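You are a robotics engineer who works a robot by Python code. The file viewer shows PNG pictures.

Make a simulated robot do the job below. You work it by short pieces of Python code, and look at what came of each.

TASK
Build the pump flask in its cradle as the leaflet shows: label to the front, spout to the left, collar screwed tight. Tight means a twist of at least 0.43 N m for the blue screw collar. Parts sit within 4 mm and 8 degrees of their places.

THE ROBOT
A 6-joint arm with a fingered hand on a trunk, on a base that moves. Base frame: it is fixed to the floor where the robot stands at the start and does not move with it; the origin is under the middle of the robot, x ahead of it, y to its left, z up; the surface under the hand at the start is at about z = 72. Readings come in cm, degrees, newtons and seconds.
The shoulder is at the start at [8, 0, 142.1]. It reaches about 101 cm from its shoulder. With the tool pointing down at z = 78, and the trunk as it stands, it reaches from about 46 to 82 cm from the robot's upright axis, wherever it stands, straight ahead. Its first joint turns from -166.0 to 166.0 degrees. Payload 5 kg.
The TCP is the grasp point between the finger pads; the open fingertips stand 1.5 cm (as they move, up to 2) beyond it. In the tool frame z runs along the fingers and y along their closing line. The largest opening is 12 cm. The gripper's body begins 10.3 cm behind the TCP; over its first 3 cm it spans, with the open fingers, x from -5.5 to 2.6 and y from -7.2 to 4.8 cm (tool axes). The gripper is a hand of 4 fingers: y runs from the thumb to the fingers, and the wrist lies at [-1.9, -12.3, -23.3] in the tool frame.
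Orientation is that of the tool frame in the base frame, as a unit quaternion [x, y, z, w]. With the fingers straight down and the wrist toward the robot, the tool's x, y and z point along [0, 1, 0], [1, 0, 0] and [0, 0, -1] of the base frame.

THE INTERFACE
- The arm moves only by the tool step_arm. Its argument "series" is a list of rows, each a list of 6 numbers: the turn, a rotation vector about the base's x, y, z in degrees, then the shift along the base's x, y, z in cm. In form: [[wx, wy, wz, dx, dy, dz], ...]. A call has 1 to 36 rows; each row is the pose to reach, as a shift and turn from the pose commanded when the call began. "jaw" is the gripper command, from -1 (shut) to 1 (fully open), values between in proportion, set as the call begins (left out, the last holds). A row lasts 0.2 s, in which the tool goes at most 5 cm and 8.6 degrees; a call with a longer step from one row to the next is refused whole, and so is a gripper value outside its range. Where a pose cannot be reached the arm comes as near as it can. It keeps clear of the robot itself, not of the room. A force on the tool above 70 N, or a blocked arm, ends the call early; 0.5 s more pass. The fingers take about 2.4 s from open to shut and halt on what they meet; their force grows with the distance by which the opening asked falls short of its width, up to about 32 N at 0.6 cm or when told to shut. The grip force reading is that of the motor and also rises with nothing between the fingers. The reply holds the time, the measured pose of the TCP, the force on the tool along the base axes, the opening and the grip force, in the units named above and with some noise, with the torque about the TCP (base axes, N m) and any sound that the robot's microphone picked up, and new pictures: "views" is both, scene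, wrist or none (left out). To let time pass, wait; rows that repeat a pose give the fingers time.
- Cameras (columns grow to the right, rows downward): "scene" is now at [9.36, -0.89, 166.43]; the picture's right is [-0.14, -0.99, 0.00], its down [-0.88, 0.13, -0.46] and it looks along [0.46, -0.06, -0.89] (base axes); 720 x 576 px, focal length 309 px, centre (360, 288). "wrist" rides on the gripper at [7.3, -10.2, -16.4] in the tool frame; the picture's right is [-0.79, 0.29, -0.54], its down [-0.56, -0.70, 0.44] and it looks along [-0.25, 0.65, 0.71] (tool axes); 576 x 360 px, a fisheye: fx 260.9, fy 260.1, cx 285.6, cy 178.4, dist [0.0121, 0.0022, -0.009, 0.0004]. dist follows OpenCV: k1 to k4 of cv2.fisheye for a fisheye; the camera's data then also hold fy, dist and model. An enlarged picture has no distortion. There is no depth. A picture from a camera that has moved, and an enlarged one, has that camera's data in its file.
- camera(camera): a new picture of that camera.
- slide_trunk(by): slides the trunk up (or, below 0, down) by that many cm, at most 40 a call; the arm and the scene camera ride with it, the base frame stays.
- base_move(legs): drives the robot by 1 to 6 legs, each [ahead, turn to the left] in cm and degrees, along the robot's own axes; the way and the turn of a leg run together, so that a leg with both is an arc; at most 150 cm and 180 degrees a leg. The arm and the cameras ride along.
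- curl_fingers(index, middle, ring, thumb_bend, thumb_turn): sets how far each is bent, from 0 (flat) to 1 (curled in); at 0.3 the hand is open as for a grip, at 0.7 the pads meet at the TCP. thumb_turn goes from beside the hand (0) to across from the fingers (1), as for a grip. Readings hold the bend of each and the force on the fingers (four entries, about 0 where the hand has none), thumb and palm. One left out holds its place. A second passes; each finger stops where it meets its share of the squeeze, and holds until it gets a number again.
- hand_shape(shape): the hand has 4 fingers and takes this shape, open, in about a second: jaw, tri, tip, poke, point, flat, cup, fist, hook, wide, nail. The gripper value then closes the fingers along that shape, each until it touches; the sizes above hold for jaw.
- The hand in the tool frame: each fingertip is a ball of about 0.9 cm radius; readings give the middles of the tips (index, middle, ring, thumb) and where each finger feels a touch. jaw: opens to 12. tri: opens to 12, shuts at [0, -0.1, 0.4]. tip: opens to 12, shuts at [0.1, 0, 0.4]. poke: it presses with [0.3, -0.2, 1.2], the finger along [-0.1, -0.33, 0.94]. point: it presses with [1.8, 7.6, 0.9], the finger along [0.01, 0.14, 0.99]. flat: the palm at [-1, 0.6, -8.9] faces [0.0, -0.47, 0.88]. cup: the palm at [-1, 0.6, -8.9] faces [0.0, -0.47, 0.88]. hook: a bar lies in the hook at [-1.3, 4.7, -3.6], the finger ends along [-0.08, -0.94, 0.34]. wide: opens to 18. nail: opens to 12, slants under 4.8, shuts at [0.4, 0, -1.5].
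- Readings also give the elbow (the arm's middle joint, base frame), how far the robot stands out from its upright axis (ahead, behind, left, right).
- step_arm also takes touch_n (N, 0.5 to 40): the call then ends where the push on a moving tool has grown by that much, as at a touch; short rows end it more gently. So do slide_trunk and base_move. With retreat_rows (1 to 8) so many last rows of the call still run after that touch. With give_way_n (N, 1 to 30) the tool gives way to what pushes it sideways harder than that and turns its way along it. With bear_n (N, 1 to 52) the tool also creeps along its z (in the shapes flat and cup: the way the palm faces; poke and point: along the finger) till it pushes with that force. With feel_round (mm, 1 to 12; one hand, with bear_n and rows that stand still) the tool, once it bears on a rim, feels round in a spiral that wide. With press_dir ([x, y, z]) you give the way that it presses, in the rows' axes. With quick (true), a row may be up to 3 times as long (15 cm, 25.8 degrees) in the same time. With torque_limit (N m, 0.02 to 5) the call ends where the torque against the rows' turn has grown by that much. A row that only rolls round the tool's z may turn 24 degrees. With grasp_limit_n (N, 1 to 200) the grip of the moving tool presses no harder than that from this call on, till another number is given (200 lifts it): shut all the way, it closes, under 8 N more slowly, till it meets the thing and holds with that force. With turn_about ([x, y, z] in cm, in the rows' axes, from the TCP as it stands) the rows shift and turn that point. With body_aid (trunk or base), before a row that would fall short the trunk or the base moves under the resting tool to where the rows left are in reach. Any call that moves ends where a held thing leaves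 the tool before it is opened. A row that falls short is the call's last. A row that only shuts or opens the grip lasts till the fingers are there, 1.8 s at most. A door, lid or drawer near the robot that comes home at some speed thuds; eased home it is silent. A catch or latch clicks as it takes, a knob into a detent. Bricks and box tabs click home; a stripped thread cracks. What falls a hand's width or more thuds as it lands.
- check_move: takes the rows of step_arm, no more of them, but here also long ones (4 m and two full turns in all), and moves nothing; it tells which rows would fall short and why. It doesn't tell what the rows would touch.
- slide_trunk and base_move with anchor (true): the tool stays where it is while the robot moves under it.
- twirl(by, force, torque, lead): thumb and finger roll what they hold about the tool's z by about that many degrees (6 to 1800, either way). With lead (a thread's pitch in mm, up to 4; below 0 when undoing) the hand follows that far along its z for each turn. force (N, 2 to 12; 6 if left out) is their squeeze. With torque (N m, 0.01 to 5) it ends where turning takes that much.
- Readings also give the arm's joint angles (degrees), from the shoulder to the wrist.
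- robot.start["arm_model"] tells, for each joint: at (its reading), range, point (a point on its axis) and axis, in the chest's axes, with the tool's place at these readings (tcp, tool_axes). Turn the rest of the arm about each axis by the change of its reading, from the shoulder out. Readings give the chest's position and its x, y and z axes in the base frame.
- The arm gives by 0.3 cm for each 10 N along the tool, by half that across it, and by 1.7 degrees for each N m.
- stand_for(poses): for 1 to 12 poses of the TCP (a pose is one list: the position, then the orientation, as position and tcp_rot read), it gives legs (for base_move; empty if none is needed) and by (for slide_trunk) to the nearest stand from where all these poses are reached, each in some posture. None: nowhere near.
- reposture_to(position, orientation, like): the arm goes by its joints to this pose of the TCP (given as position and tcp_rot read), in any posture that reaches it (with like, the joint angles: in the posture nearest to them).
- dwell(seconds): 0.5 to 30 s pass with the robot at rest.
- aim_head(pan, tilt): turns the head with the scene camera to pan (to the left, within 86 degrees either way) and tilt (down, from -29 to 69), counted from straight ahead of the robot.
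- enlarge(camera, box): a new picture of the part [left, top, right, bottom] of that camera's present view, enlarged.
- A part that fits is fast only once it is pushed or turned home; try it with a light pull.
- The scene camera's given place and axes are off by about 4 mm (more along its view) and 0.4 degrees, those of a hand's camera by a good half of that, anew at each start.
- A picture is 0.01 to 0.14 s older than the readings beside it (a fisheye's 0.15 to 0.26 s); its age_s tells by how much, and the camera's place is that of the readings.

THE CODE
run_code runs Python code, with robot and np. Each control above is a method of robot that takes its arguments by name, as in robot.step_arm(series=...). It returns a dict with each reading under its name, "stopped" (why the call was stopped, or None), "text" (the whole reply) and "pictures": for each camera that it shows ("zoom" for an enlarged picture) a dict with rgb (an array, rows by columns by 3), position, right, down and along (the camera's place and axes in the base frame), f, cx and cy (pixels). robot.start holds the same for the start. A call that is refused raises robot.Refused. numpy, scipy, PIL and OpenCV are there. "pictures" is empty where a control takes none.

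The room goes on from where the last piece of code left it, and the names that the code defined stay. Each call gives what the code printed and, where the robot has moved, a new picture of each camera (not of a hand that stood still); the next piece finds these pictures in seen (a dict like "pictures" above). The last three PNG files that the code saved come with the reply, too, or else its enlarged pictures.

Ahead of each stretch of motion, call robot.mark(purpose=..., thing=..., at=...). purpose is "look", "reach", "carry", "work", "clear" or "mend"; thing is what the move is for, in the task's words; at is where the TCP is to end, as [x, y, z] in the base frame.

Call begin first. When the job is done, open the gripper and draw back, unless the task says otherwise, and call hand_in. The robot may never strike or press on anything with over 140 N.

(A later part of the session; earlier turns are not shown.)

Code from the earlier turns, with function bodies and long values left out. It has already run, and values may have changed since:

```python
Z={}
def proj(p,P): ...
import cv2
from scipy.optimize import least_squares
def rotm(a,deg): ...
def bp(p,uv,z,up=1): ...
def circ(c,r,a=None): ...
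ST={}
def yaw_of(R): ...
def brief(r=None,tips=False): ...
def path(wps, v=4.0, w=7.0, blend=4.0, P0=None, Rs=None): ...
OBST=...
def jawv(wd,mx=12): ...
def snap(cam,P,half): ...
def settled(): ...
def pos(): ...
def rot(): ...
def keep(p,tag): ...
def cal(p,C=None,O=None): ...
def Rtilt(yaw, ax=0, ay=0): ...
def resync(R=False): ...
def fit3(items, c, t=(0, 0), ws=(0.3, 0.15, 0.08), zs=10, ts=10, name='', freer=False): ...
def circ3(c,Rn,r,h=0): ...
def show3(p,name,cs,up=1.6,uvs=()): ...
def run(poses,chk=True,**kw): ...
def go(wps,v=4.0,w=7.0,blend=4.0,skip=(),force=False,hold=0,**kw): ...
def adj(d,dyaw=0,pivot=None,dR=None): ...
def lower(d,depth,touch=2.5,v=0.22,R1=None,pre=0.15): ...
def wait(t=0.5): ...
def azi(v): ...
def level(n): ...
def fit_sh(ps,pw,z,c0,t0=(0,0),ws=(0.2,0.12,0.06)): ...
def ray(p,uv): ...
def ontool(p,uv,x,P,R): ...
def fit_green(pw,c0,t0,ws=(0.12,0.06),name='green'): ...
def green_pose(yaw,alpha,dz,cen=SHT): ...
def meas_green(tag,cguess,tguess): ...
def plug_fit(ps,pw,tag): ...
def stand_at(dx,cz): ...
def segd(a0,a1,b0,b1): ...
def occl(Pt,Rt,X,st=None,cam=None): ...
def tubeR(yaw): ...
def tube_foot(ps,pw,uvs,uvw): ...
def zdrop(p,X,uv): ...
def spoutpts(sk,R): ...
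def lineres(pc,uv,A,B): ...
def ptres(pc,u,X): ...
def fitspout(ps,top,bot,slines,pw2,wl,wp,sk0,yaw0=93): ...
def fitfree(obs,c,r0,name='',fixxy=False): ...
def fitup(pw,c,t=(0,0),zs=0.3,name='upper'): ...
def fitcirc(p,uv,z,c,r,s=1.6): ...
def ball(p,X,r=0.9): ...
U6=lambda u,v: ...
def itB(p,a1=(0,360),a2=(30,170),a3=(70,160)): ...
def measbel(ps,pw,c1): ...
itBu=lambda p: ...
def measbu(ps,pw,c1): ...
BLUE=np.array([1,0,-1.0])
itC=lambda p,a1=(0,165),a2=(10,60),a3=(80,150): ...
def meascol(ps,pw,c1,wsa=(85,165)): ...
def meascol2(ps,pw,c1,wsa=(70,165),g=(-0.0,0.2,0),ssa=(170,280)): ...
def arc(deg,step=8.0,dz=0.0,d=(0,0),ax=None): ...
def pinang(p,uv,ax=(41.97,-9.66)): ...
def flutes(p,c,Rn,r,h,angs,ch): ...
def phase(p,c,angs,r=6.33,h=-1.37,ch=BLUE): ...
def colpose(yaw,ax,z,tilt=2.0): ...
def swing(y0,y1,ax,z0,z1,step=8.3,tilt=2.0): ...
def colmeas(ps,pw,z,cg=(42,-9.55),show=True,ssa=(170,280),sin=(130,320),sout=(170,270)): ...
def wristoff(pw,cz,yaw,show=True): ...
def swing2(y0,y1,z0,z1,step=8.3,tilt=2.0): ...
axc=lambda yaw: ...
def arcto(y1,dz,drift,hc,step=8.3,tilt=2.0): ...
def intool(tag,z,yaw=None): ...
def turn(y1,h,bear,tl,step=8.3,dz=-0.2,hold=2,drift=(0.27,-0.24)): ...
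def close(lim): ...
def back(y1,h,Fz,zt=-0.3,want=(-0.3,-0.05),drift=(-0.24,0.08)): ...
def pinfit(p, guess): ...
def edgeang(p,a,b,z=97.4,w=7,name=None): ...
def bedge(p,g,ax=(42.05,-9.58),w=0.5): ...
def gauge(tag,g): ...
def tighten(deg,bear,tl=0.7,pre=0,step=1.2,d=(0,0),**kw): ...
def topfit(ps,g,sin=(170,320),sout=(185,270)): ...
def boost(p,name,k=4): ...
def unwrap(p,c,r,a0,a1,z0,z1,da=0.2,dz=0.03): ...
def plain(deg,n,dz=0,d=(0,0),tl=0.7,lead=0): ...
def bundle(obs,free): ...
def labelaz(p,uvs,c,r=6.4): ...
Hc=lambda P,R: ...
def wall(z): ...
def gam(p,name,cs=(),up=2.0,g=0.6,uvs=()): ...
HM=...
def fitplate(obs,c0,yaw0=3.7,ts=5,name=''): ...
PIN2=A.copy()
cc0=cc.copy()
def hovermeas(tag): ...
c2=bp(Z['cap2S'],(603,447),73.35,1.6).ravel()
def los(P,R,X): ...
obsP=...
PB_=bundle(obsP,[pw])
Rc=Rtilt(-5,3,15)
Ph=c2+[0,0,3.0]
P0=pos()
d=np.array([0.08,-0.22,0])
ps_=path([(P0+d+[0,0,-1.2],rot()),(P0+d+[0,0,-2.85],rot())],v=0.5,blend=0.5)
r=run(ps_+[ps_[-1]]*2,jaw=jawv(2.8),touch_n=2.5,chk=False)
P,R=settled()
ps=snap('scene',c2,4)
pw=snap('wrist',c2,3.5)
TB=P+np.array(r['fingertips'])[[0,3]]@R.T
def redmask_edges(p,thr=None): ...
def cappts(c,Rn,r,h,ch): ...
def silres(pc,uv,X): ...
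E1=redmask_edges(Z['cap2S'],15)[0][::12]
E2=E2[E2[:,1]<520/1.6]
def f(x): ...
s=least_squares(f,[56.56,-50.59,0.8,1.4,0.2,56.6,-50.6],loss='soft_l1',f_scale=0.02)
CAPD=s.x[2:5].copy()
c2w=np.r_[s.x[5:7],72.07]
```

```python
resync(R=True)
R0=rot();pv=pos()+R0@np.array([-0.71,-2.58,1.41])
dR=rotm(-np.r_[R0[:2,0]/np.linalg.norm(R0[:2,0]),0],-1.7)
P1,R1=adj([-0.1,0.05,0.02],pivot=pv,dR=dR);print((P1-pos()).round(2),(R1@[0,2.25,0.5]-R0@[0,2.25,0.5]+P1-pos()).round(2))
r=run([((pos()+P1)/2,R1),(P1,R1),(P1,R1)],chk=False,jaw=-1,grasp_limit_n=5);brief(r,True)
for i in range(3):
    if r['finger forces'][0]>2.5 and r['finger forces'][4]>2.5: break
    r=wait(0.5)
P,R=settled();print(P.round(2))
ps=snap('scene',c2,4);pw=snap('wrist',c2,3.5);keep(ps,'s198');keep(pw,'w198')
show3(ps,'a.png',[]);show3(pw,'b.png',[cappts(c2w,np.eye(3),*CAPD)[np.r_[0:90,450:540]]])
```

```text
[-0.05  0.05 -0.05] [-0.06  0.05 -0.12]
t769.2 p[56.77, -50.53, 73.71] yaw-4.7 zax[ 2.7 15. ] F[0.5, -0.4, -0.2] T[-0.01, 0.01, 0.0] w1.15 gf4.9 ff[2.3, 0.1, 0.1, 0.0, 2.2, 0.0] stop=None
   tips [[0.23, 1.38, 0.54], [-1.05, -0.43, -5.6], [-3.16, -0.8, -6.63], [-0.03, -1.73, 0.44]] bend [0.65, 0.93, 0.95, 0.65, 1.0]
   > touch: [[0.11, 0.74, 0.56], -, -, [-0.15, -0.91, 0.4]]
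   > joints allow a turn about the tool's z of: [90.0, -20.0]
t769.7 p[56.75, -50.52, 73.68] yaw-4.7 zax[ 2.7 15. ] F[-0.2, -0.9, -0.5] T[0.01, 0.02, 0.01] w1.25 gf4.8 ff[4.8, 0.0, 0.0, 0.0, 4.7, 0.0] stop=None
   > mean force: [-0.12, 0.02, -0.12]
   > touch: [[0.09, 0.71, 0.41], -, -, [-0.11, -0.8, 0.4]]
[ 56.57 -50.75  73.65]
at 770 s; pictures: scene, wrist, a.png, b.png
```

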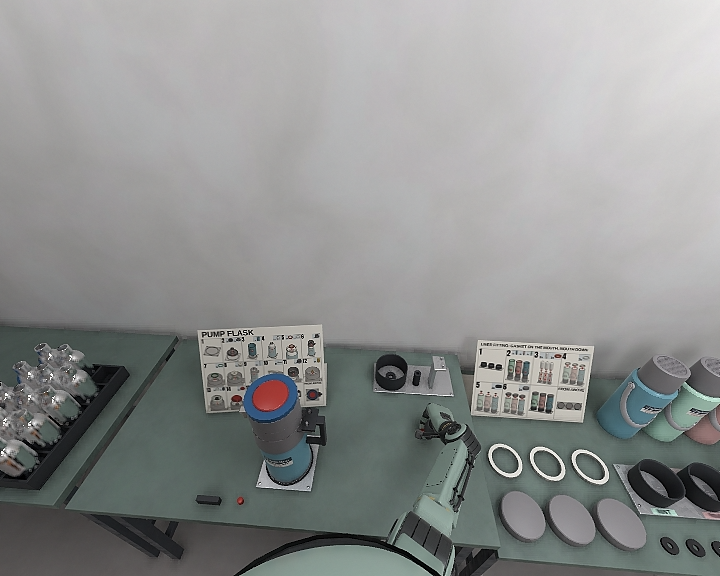

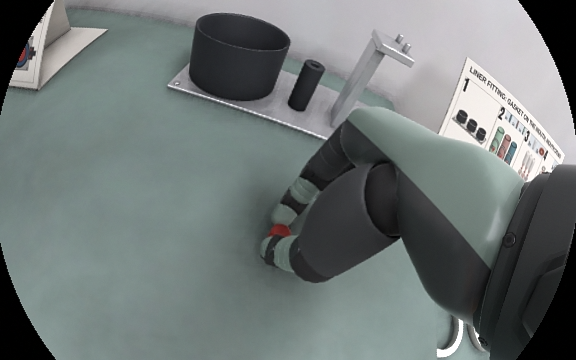

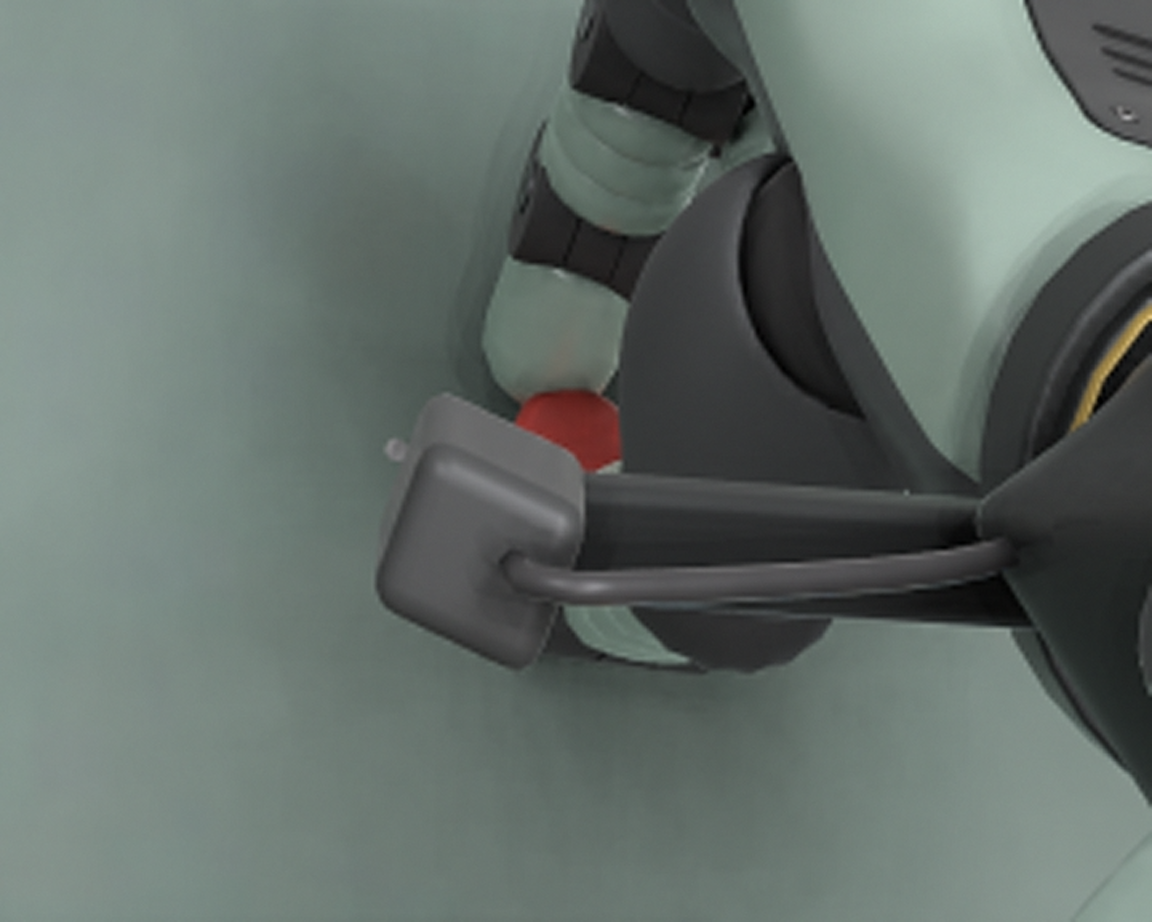

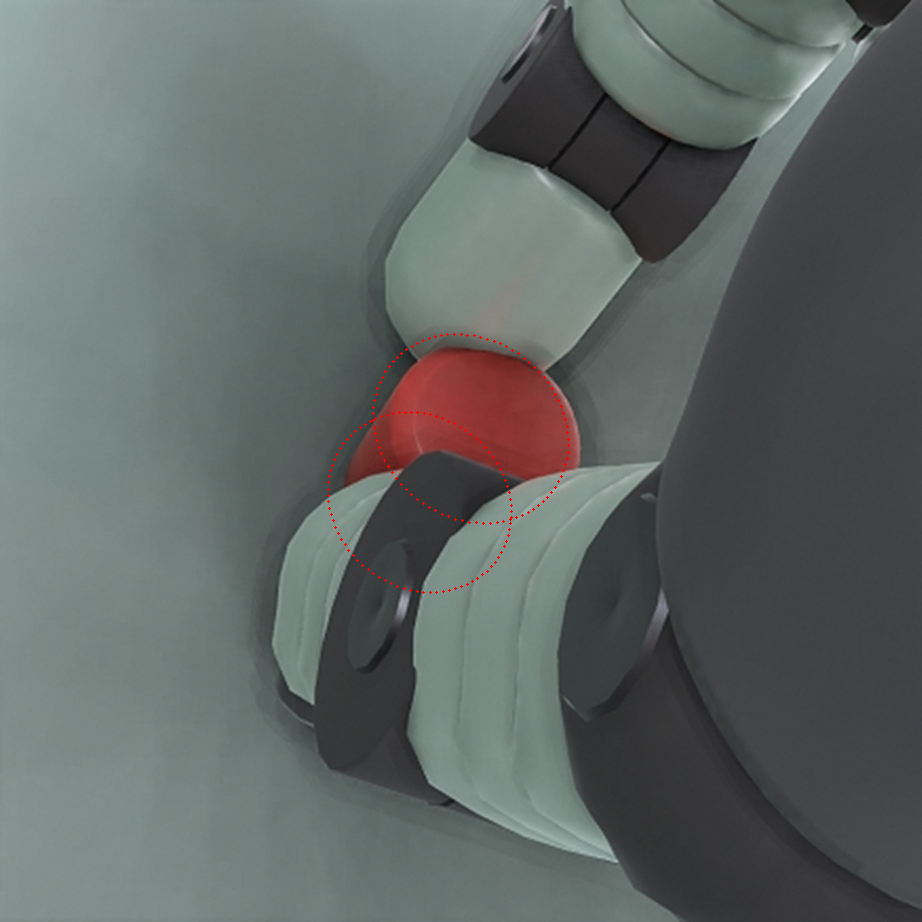

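```python
def capedges(p,boxes,thr=22):
    E=redmask_edges(p,thr)[0][::5];U=E*1.6;m=np.zeros(len(E),bool)
    for (a,b,c,d) in boxes: m|=(U[:,0]>a)&(U[:,0]<c)&(U[:,1]>b)&(U[:,1]<d)
    return E[m]
CAPD=np.array([0.794,1.40,0.0])
BX=[(330,365,425,470),(548,372,600,462)]
E=capedges(pw,BX)
s=least_squares(lambda x: silres(cal(pw),E,cappts(np.r_[x,72.07],np.eye(3),*CAPD)),c2w[:2],loss='soft_l1',f_scale=0.02);print(s.x.round(3),s.fun.std().round(3))
cb=np.r_[s.x,72.07];CBT=R.T@(cb-P);CAT=R.T@np.array([0,0,1.]);print('cap base in tool',CBT.round(2))
show3(pw,'a.png',[cappts(cb,np.eye(3),*CAPD)[np.r_[0:90,450:540]]],uvs=[E])
Pq,Rq=P.copy(),R.copy()
P0,R0=pos(),rot()
robot.mark(purpose='carry',thing='red cap',at=[40.8,-18.0,99.9])
r=run(path([(P0+[0,0,2.5],R0)],v=0.8)+[(P0+[0,0,2.5],R0)]*2,chk=False);brief(r,True)
P,R=settled()
pw=snap('wrist',P+R@Rq.T@(c2-Pq),3.5);keep(pw,'w199')
show3(pw,'b.png',[cappts(P+R@CBT,R@Rq.T,*CAPD)[np.r_[0:90,450:540]]])
```

```text
[ 56.569 -50.677] 0.139
cap base in tool [-0.35 -0.04  1.55]
t771.4 p[56.74, -50.61, 76.08] yaw-4.7 zax[ 2.7 15. ] F[-0.9, 0.2, -0.8] T[0.02, -0.01, 0.05] w1.17 gf5.1 ff[5.0, 0.0, 0.0, 0.0, 5.0, 0.0] stop=None
   tips [[0.23, 1.38, 0.54], [-1.11, -0.23, -6.82], [-3.3, -0.56, -7.65], [0.01, -1.62, 0.35]] bend [0.66, 1.0, 1.0, 0.66, 1.0]
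   > mean force: [-0.52, 0.2, -0.39]
   > touch: [[0.12, 0.72, 0.51], -, -, [-0.04, -0.84, 0.38]]
   > joints allow a turn about the tool's z of: [100.0, -30.0]
at 771 s; pictures: scene, wrist, a.png, b.png
```

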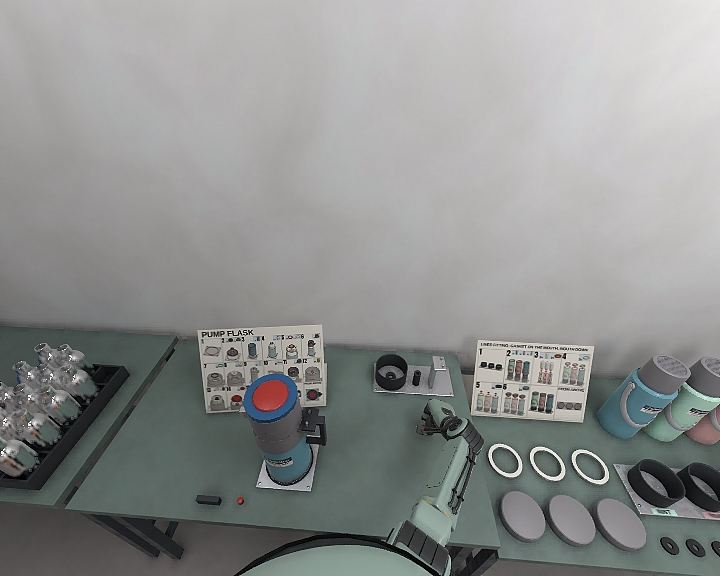

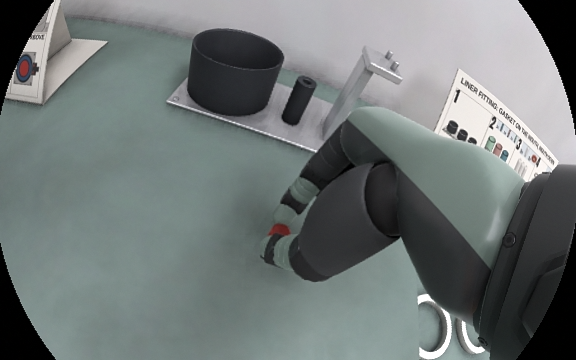

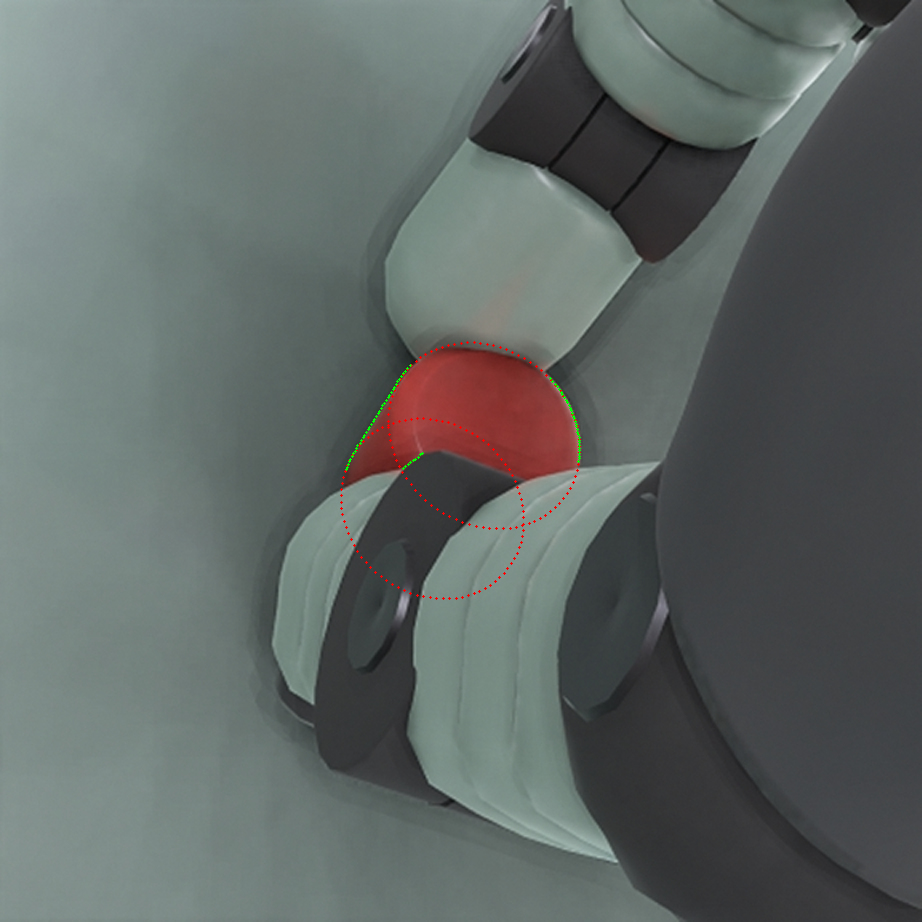

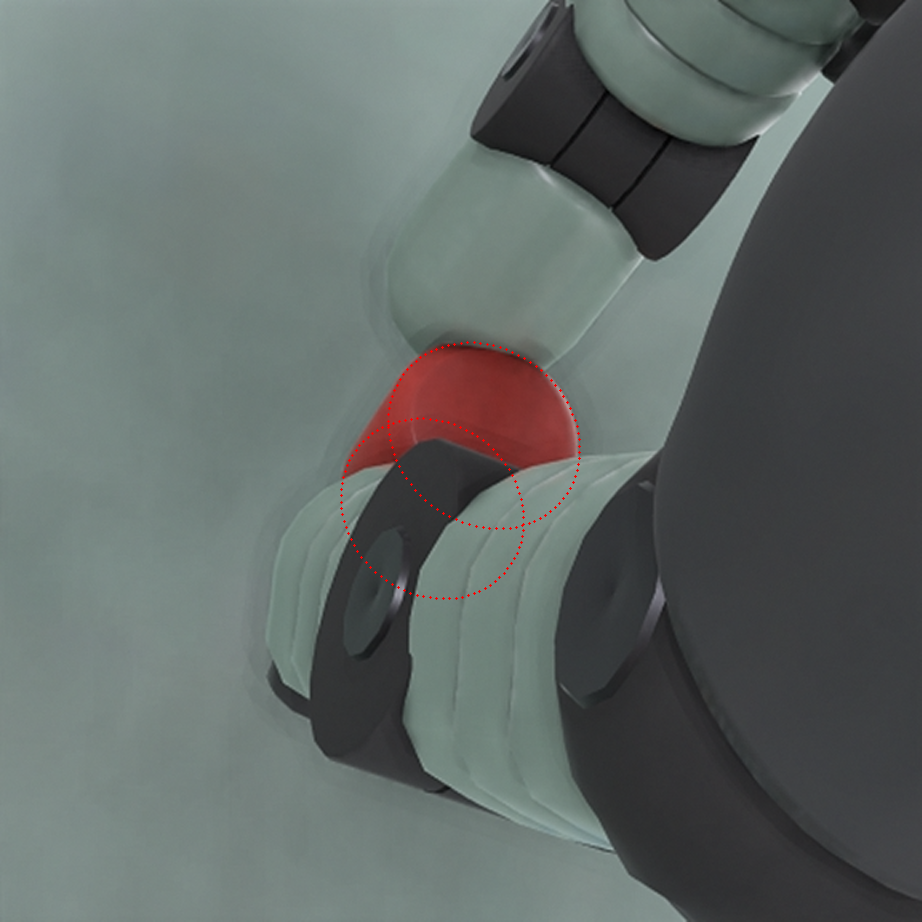

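```python
resync(R=True)
def capgoal(X,yaw):
    Rg=rotm([0,0,1],yaw-yaw_of(Rq))@Rq
    return np.array(X)-Rg@CBT,Rg
PN=np.array([40.83,-17.95,99.2]);PF=np.array([44.16,-17.76,99.2])
Pp,Rg=capgoal(PN+[-0.4,-2.6,1.4],-14)
print(Pp.round(2))
r=go([(np.array([50,-40,93]),rotm([0,0,1],-5)@Rq),(Pp+[0.5,-5.5,0.8],Rg),(Pp,Rg)],v=3.5,blend=4,skip=('bracket',),hold=3);brief(r,True)
P,R=settled();print(P.round(2))
pw=snap('wrist',[42.2,-18.6,99],5);keep(pw,'w200');ps=snap('scene',[42,-19,99],6);keep(ps,'s200')
PM=np.array([PB_[k] for k in ('fi','fo','no','ni')]+[PF,PN])
gam(pw,'a.png',[PM,cappts(P+R@CBT,R@Rq.T,*CAPD)[np.r_[0:90,450:540]]],g=0.8);show3(ps,'b.png',[PM])
```

```text
[ 40.42 -20.63 102.18]
n 16 joint margin (np.float64(9.1), 12, [6.0, -6.0, 0.0, 135.0, -3.0, -88.0, 27.0]) arm clear (np.float64(5.3), 15, 'palm', 'stack') open-finger clear (np.float64(4.9), 15, 'stack')
t775.3 p[40.58, -20.6, 102.3] yaw-13.8 zax[ 4.8 14.2] F[0.4, -0.3, 0.1] T[0.03, -0.02, -0.02] w1.16 gf5.3 ff[4.7, 0.1, 0.0, 0.1, 4.8, 0.0] stop=None
   > mean force: [0.32, 0.29, -0.06]
   > touch: [[0.14, 0.69, 0.52], -, -, [0.03, -0.86, 0.42]]
   > joints allow a turn about the tool's z of: [40.0, -110.0]
t775.3 p[40.58, -20.6, 102.3] yaw-13.8 zax[ 4.8 14.2] F[0.4, -0.3, 0.1] T[0.03, -0.02, -0.02] w1.16 gf5.3 ff[4.7, 0.1, 0.0, 0.1, 4.8, 0.0] stop=None
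   tips [[0.23, 1.38, 0.54], [-1.11, -0.23, -6.82], [-3.3, -0.56, -7.65], [0.19, -1.51, 0.33]] bend [0.66, 1.0, 1.0, 0.66, 1.0]
   > mean force: [0.32, 0.29, -0.06]
   > touch: [[0.14, 0.69, 0.52], -, -, [0.03, -0.86, 0.42]]
   > joints allow a turn about the tool's z of: [40.0, -110.0]
[ 40.34 -20.66 102.23]
at 775 s; pictures: scene, wrist, a.png, b.png
```

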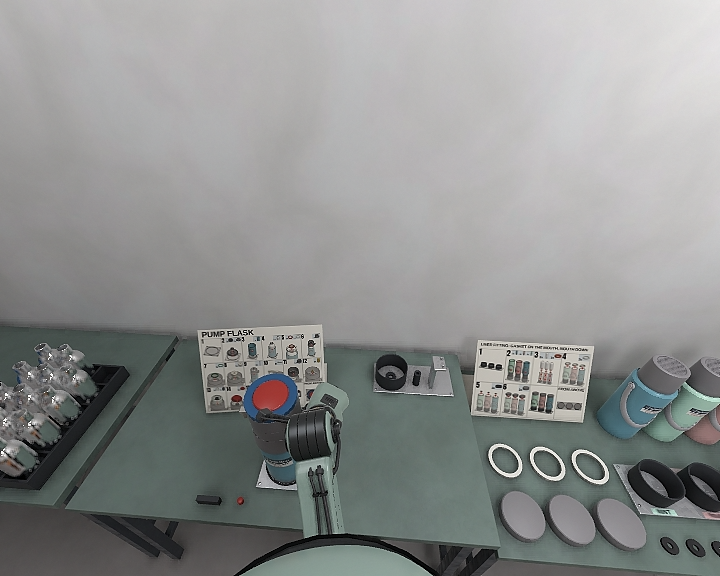

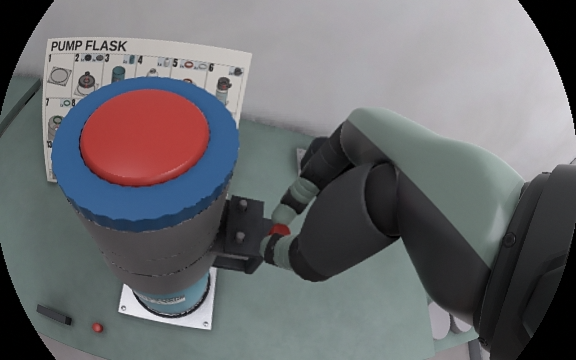

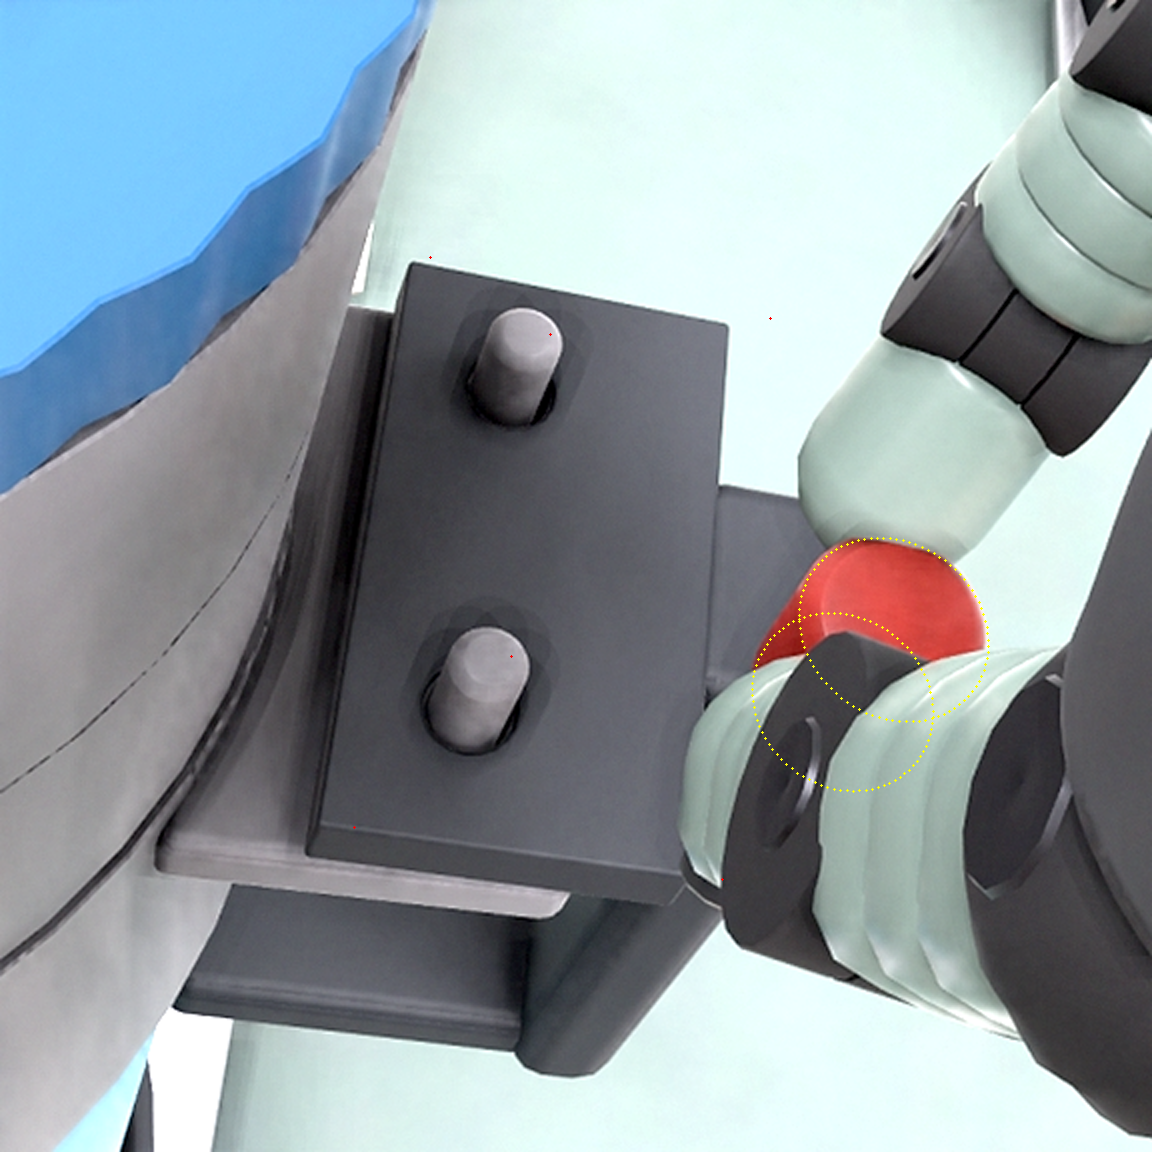

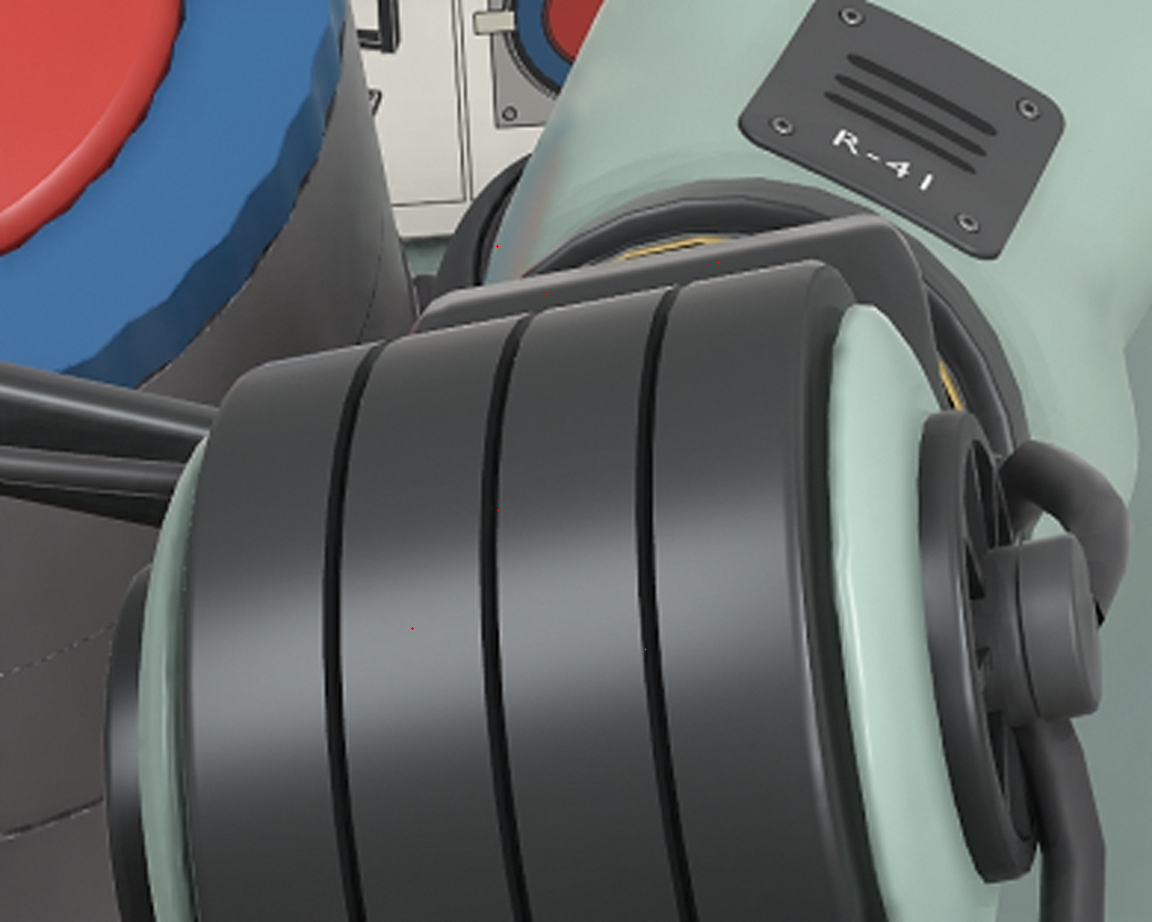

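```python
HM.update({'no':(-2.98,-1.68,0),'bno':(-2.98,-1.68,-0.79)})
obs=[(pw,2,k,u) for k,u in (('fi',(412,262)),('fo',(729,324)),('ni',(321,824)),('no',(685,873)),('bni',(306,855)),('bno',(669,904)),('hf',(511,388)),('hn',(472,709)),('fj',(517,1050)))]
c_,Rp=fitplate(obs,[42.5,-18.3,98.1],name='plate')
Hh=np.array([c_+Rp@np.array(HM[k]) for k in ('hf','hn')]);print('holes',Hh.round(2))
for hh in (0.85,0.95,1.05,1.15):
    A=np.array([bp(pw,u,c_[2]+0.5*Rp[2,1]+hh,2).ravel() for u in ((527,334),(489,657))]);print(hh,A.round(2).tolist(),np.linalg.norm(A[0]-A[1]).round(3))
wf=robot.enlarge(camera='wrist',box=[40,50,270,280])['pictures']['zoom'];wf['cam']='wrist';keep(wf,'w200c')
cc,Rn,E=fit3([(wf,4.37,0,(100,280),-BLUE),(wf,6.33,0,(-60,110),BLUE),(wf,6.33,-1.37,(150,230),BLUE)],[42.04,-9.3,107.6],ws=(0.4,0.2,0.12),ts=0.05,name='collar')
show3(wf,'a.png',[circ3(cc,Rn,4.37,0),circ3(cc,Rn,6.33,0)],uvs=E)
print('pins from the collar, as at the handle',(PIN2-cc0+cc).round(2))
print('cap base',(P+R@CBT).round(2))
```

```text
plate plate [ 42.71 -18.25  97.69] rot [ 0.66 -0.01  3.24] rms 0.012
holes [[ 44.38 -17.65  97.7 ]
 [ 40.99 -17.84  97.7 ]]
0.85 [[44.52, -17.61, 98.55], [41.1, -17.83, 98.55]] 3.434
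0.95 [[44.46, -17.6, 98.65], [41.05, -17.82, 98.65]] 3.418
1.05 [[44.4, -17.59, 98.75], [41.0, -17.81, 98.75]] 3.401
1.15 [[44.33, -17.58, 98.85], [40.95, -17.8, 98.85]] 3.385
collar c [ 42.076  -9.406 107.503] tilt(rx,ry) [0.01 0.03] dr -0.0 n 195 [90, 85, 40] rms 0.021
pins from the collar, as at the handle [[ 44.47 -17.67  98.56]
 [ 41.07 -17.86  98.56]]
cap base [ 40.35 -20.59 100.65]
at 775 s; pictures: a.png
```

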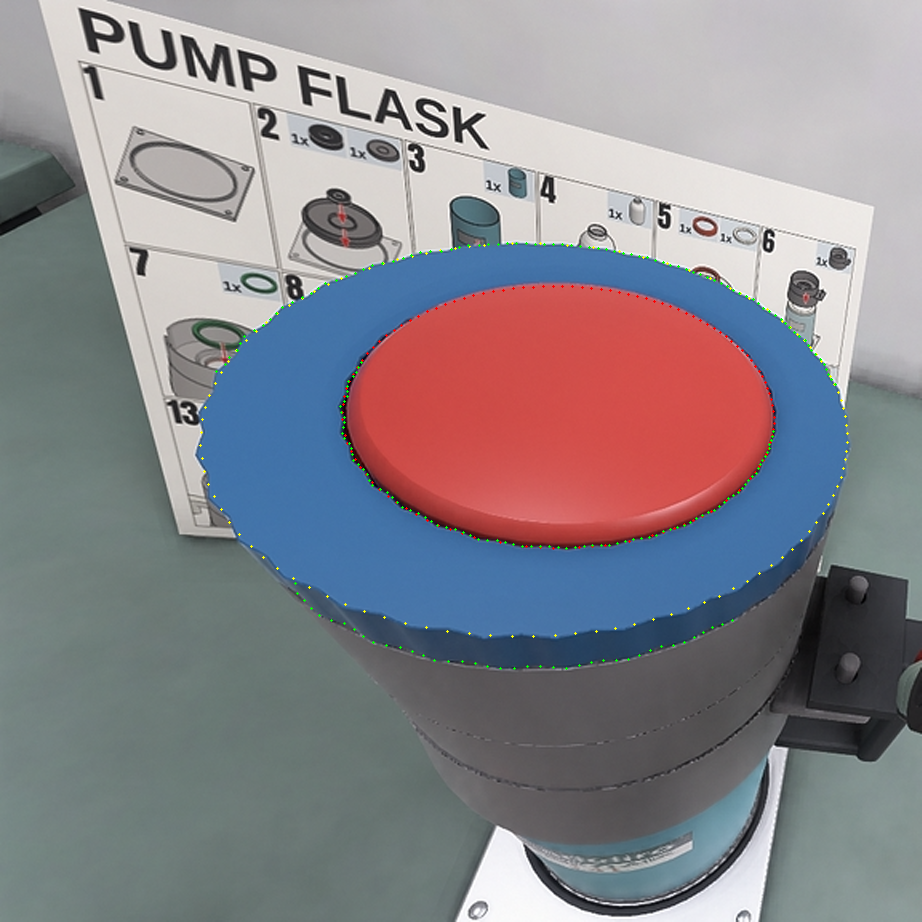

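```python
cam=cal(pw)['position'];k=0.988
sc=lambda X: cam+(np.array(X)-cam)*k
A=np.array([bp(pw,u,98.72,2).ravel() for u in ((527,334),(489,657))]);PINW=sc(A);cc0=cc.copy()
PLW={k_:sc(c_+Rp@np.array(v)) for k_,v in HM.items()};PLW['pf'],PLW['pn']=PINW
print(PINW.round(2))
resync(R=True)
d=PINW[1]+[0,0,0.45]-(P+R@CBT);print(d.round(2))
P1=pos()+d
ps_=path([(P1+[-0.1,-0.5,0.5],rot()),(P1,rot())],v=0.6,blend=0.8)
r=run(ps_+[ps_[-1]]*3,touch_n=2,chk=False);brief(r,True)
def capmeas(tag,pin,box=(60,40,300,280),angs=((110,290),(-50,110),(150,230)),extra=()):
    P,R=settled()
    wf=robot.enlarge(camera='wrist',box=list(box))['pictures']['zoom'];wf['cam']='wrist';keep(wf,'w'+tag+'c')
    cc,Rn,E=fit3([(wf,4.37,0,angs[0],-BLUE),(wf,6.33,0,angs[1],BLUE),(wf,6.33,-1.37,angs[2],BLUE)],cc0,ws=(0.4,0.2,0.12),ts=0.05,name='collar')
    show3(wf,'a.png',[circ3(cc,Rn,4.37,0),circ3(cc,Rn,6.33,0)],uvs=E)
    o=cc-cc0;cb=P+R@CBT
    pb=snap('wrist',cb+[0.3,0,0],5);keep(pb,'w'+tag)
    gam(pb,'b.png',[np.vstack([circ(q+o,0.25) for q in PINW]+[np.array(list(PLW.values()))+o]),cappts(cb,R@Rq.T,*CAPD)[np.r_[0:90,450:540]]],g=0.8)
    print('pin - cap base',(PINW[pin]+o-cb).round(2),'axis',np.degrees((R@CAT)[:2]).round(1));return P,R,pb,PINW[pin]+o-cb
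P,R,pb,d=capmeas('201',1)
```

```text
[[ 44.25 -17.57  98.97]
 [ 40.89 -17.79  98.97]]
[ 0.54  2.81 -1.23]
t777.7 p[41.26, -17.58, 101.08] yaw-13.8 zax[ 4.8 14.2] F[-0.7, -0.4, -0.8] T[-0.02, 0.05, 0.03] w1.16 gf4.9 ff[4.8, 0.0, 0.0, 0.0, 4.7, 0.0] stop=None
   tips [[0.23, 1.38, 0.54], [-1.11, -0.23, -6.82], [-3.3, -0.56, -7.65], [0.19, -1.51, 0.33]] bend [0.66, 1.0, 1.0, 0.66, 1.0]
   > mean force: [0.04, 0.08, -0.11]
   > touch: [[0.08, 0.71, 0.46], -, -, [0.03, -0.83, 0.44]]
   > joints allow a turn about the tool's z of: [40.0, -120.0]
collar c [ 42.116  -9.487 107.559] tilt(rx,ry) [0.01 0.02] dr -0.0 n 192 [90, 80, 40] rms 0.02
pin - cap base [-0.01 -0.13 -0.49] axis [0.3 0.3]
at 778 s; pictures: scene, wrist, a.png, b.png
```

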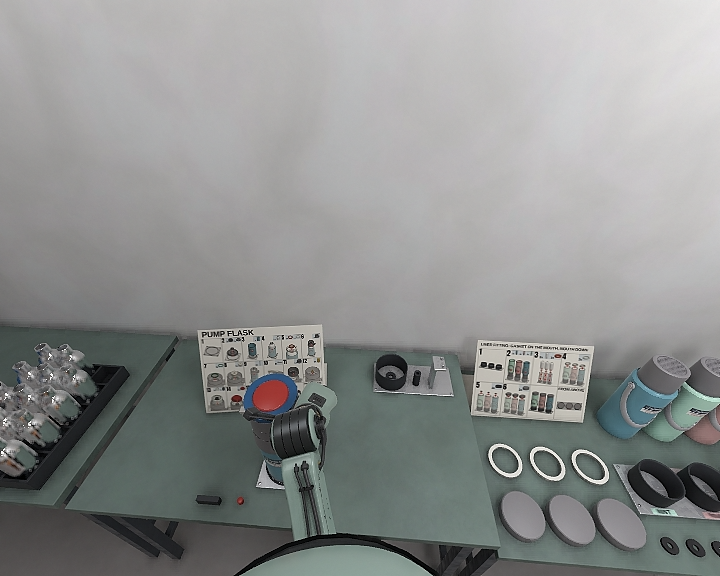

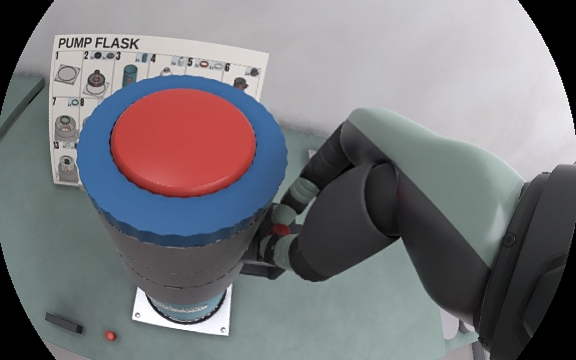

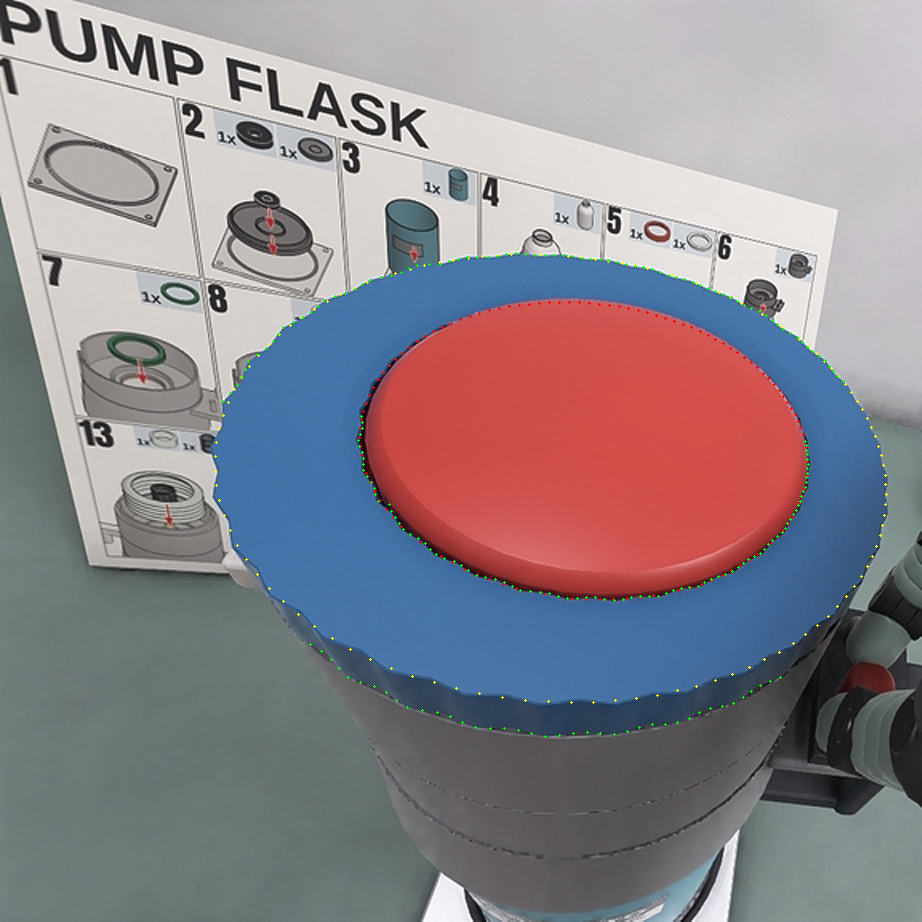

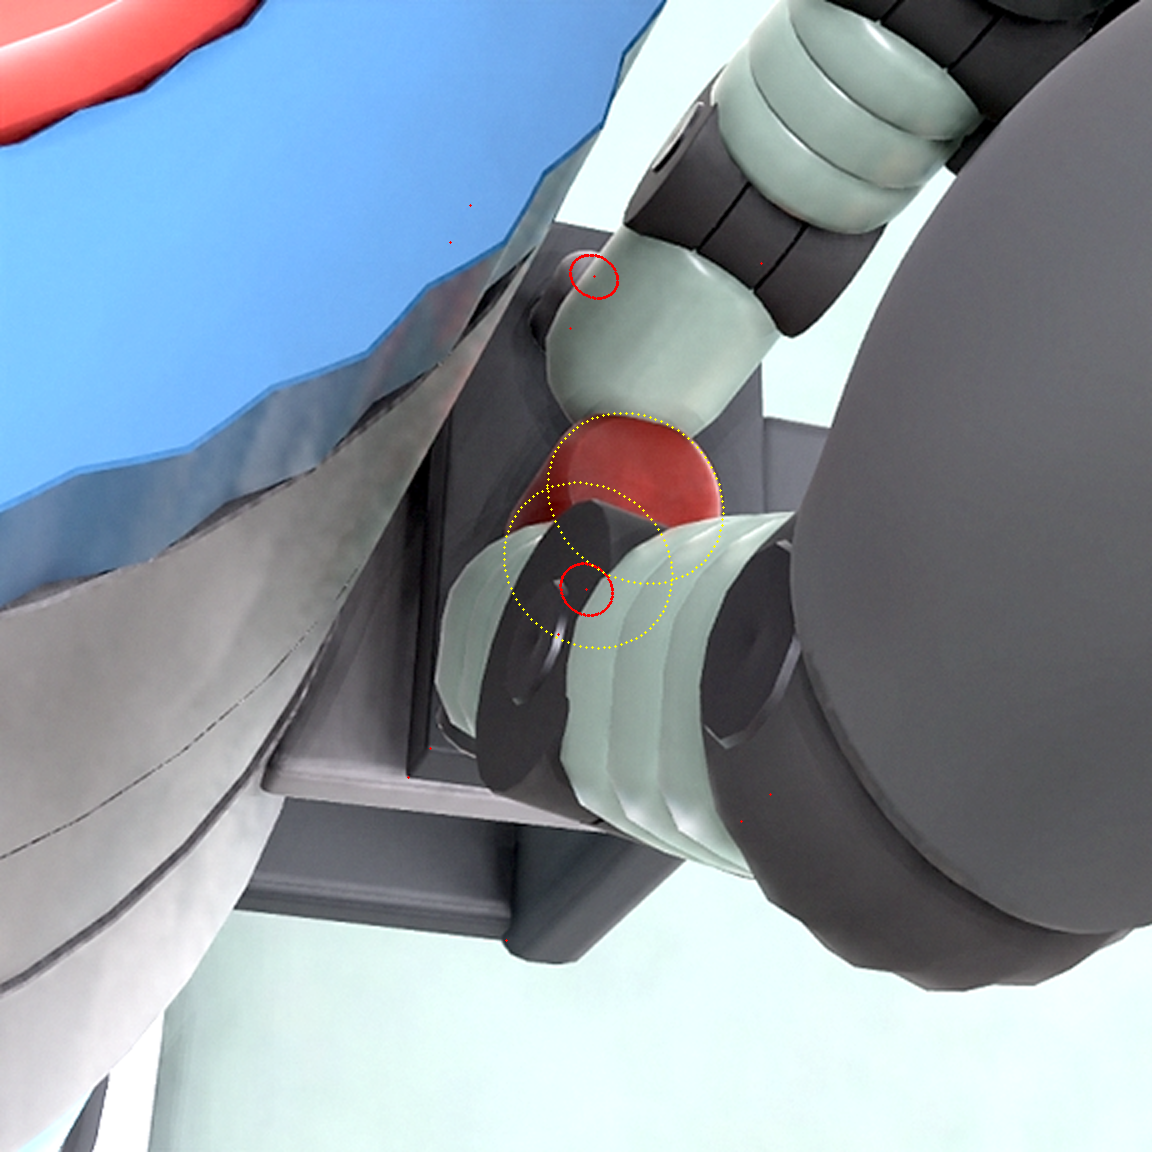

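```python
resync()
r=lower([-0.01,-0.12,0],1.9,touch=2.0,v=0.12,pre=0.12)
r=wait(0.5)
P,R,pb,d=capmeas('202',1)
```

```text
t779.9 p[41.16, -17.74, 100.72] yaw-13.7 zax[ 4.5 14.3] F[-1.3, -0.1, 0.7] T[0.0, 0.02, 0.02] w1.17 gf5.0 ff[4.5, 0.0, 0.0, 0.0, 5.2, 0.1] stop=stopped in row 8: the force on the tool changed by as much as was asked; the commanded pose now lies on the row's line, as far along as the tool got
   tips [[0.23, 1.38, 0.54], [-1.11, -0.23, -6.82], [-3.3, -0.56, -7.65], [0.19, -1.51, 0.33]] bend [0.66, 1.0, 1.0, 0.66, 1.0]
   > touch: [[0.15, 0.7, 0.36], -, -, [0.01, -0.79, 0.39]]
   > joints allow a turn about the tool's z of: [40.0, -120.0]
   > stopped in row 8: the force on the tool changed by as much as was asked; the commanded pose now lies on the row's line, as far along as the tool got
   went [ 0.02 -0.11 -0.62]
t780.4 p[41.18, -17.73, 100.72] yaw-13.7 zax[ 4.5 14.3] F[-0.6, 0.8, 0.2] T[0.02, 0.02, 0.01] w1.29 gf5.1 ff[4.3, 0.0, 0.0, 0.0, 4.7, 0.0] stop=None
   > mean force: [-0.58, 0.33, 0.71]
   > touch: [[0.11, 0.8, 0.42], -, -, [-0.11, -0.76, 0.42]]
collar c [ 42.228  -9.486 107.439] tilt(rx,ry) [0.   0.03] dr -0.0 n 195 [90, 80, 40] rms 0.021
pin - cap base [ 0.06 -0.03  0.01] axis [0.3 0.3]
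at 780 s; pictures: scene, wrist, a.png, b.png
```

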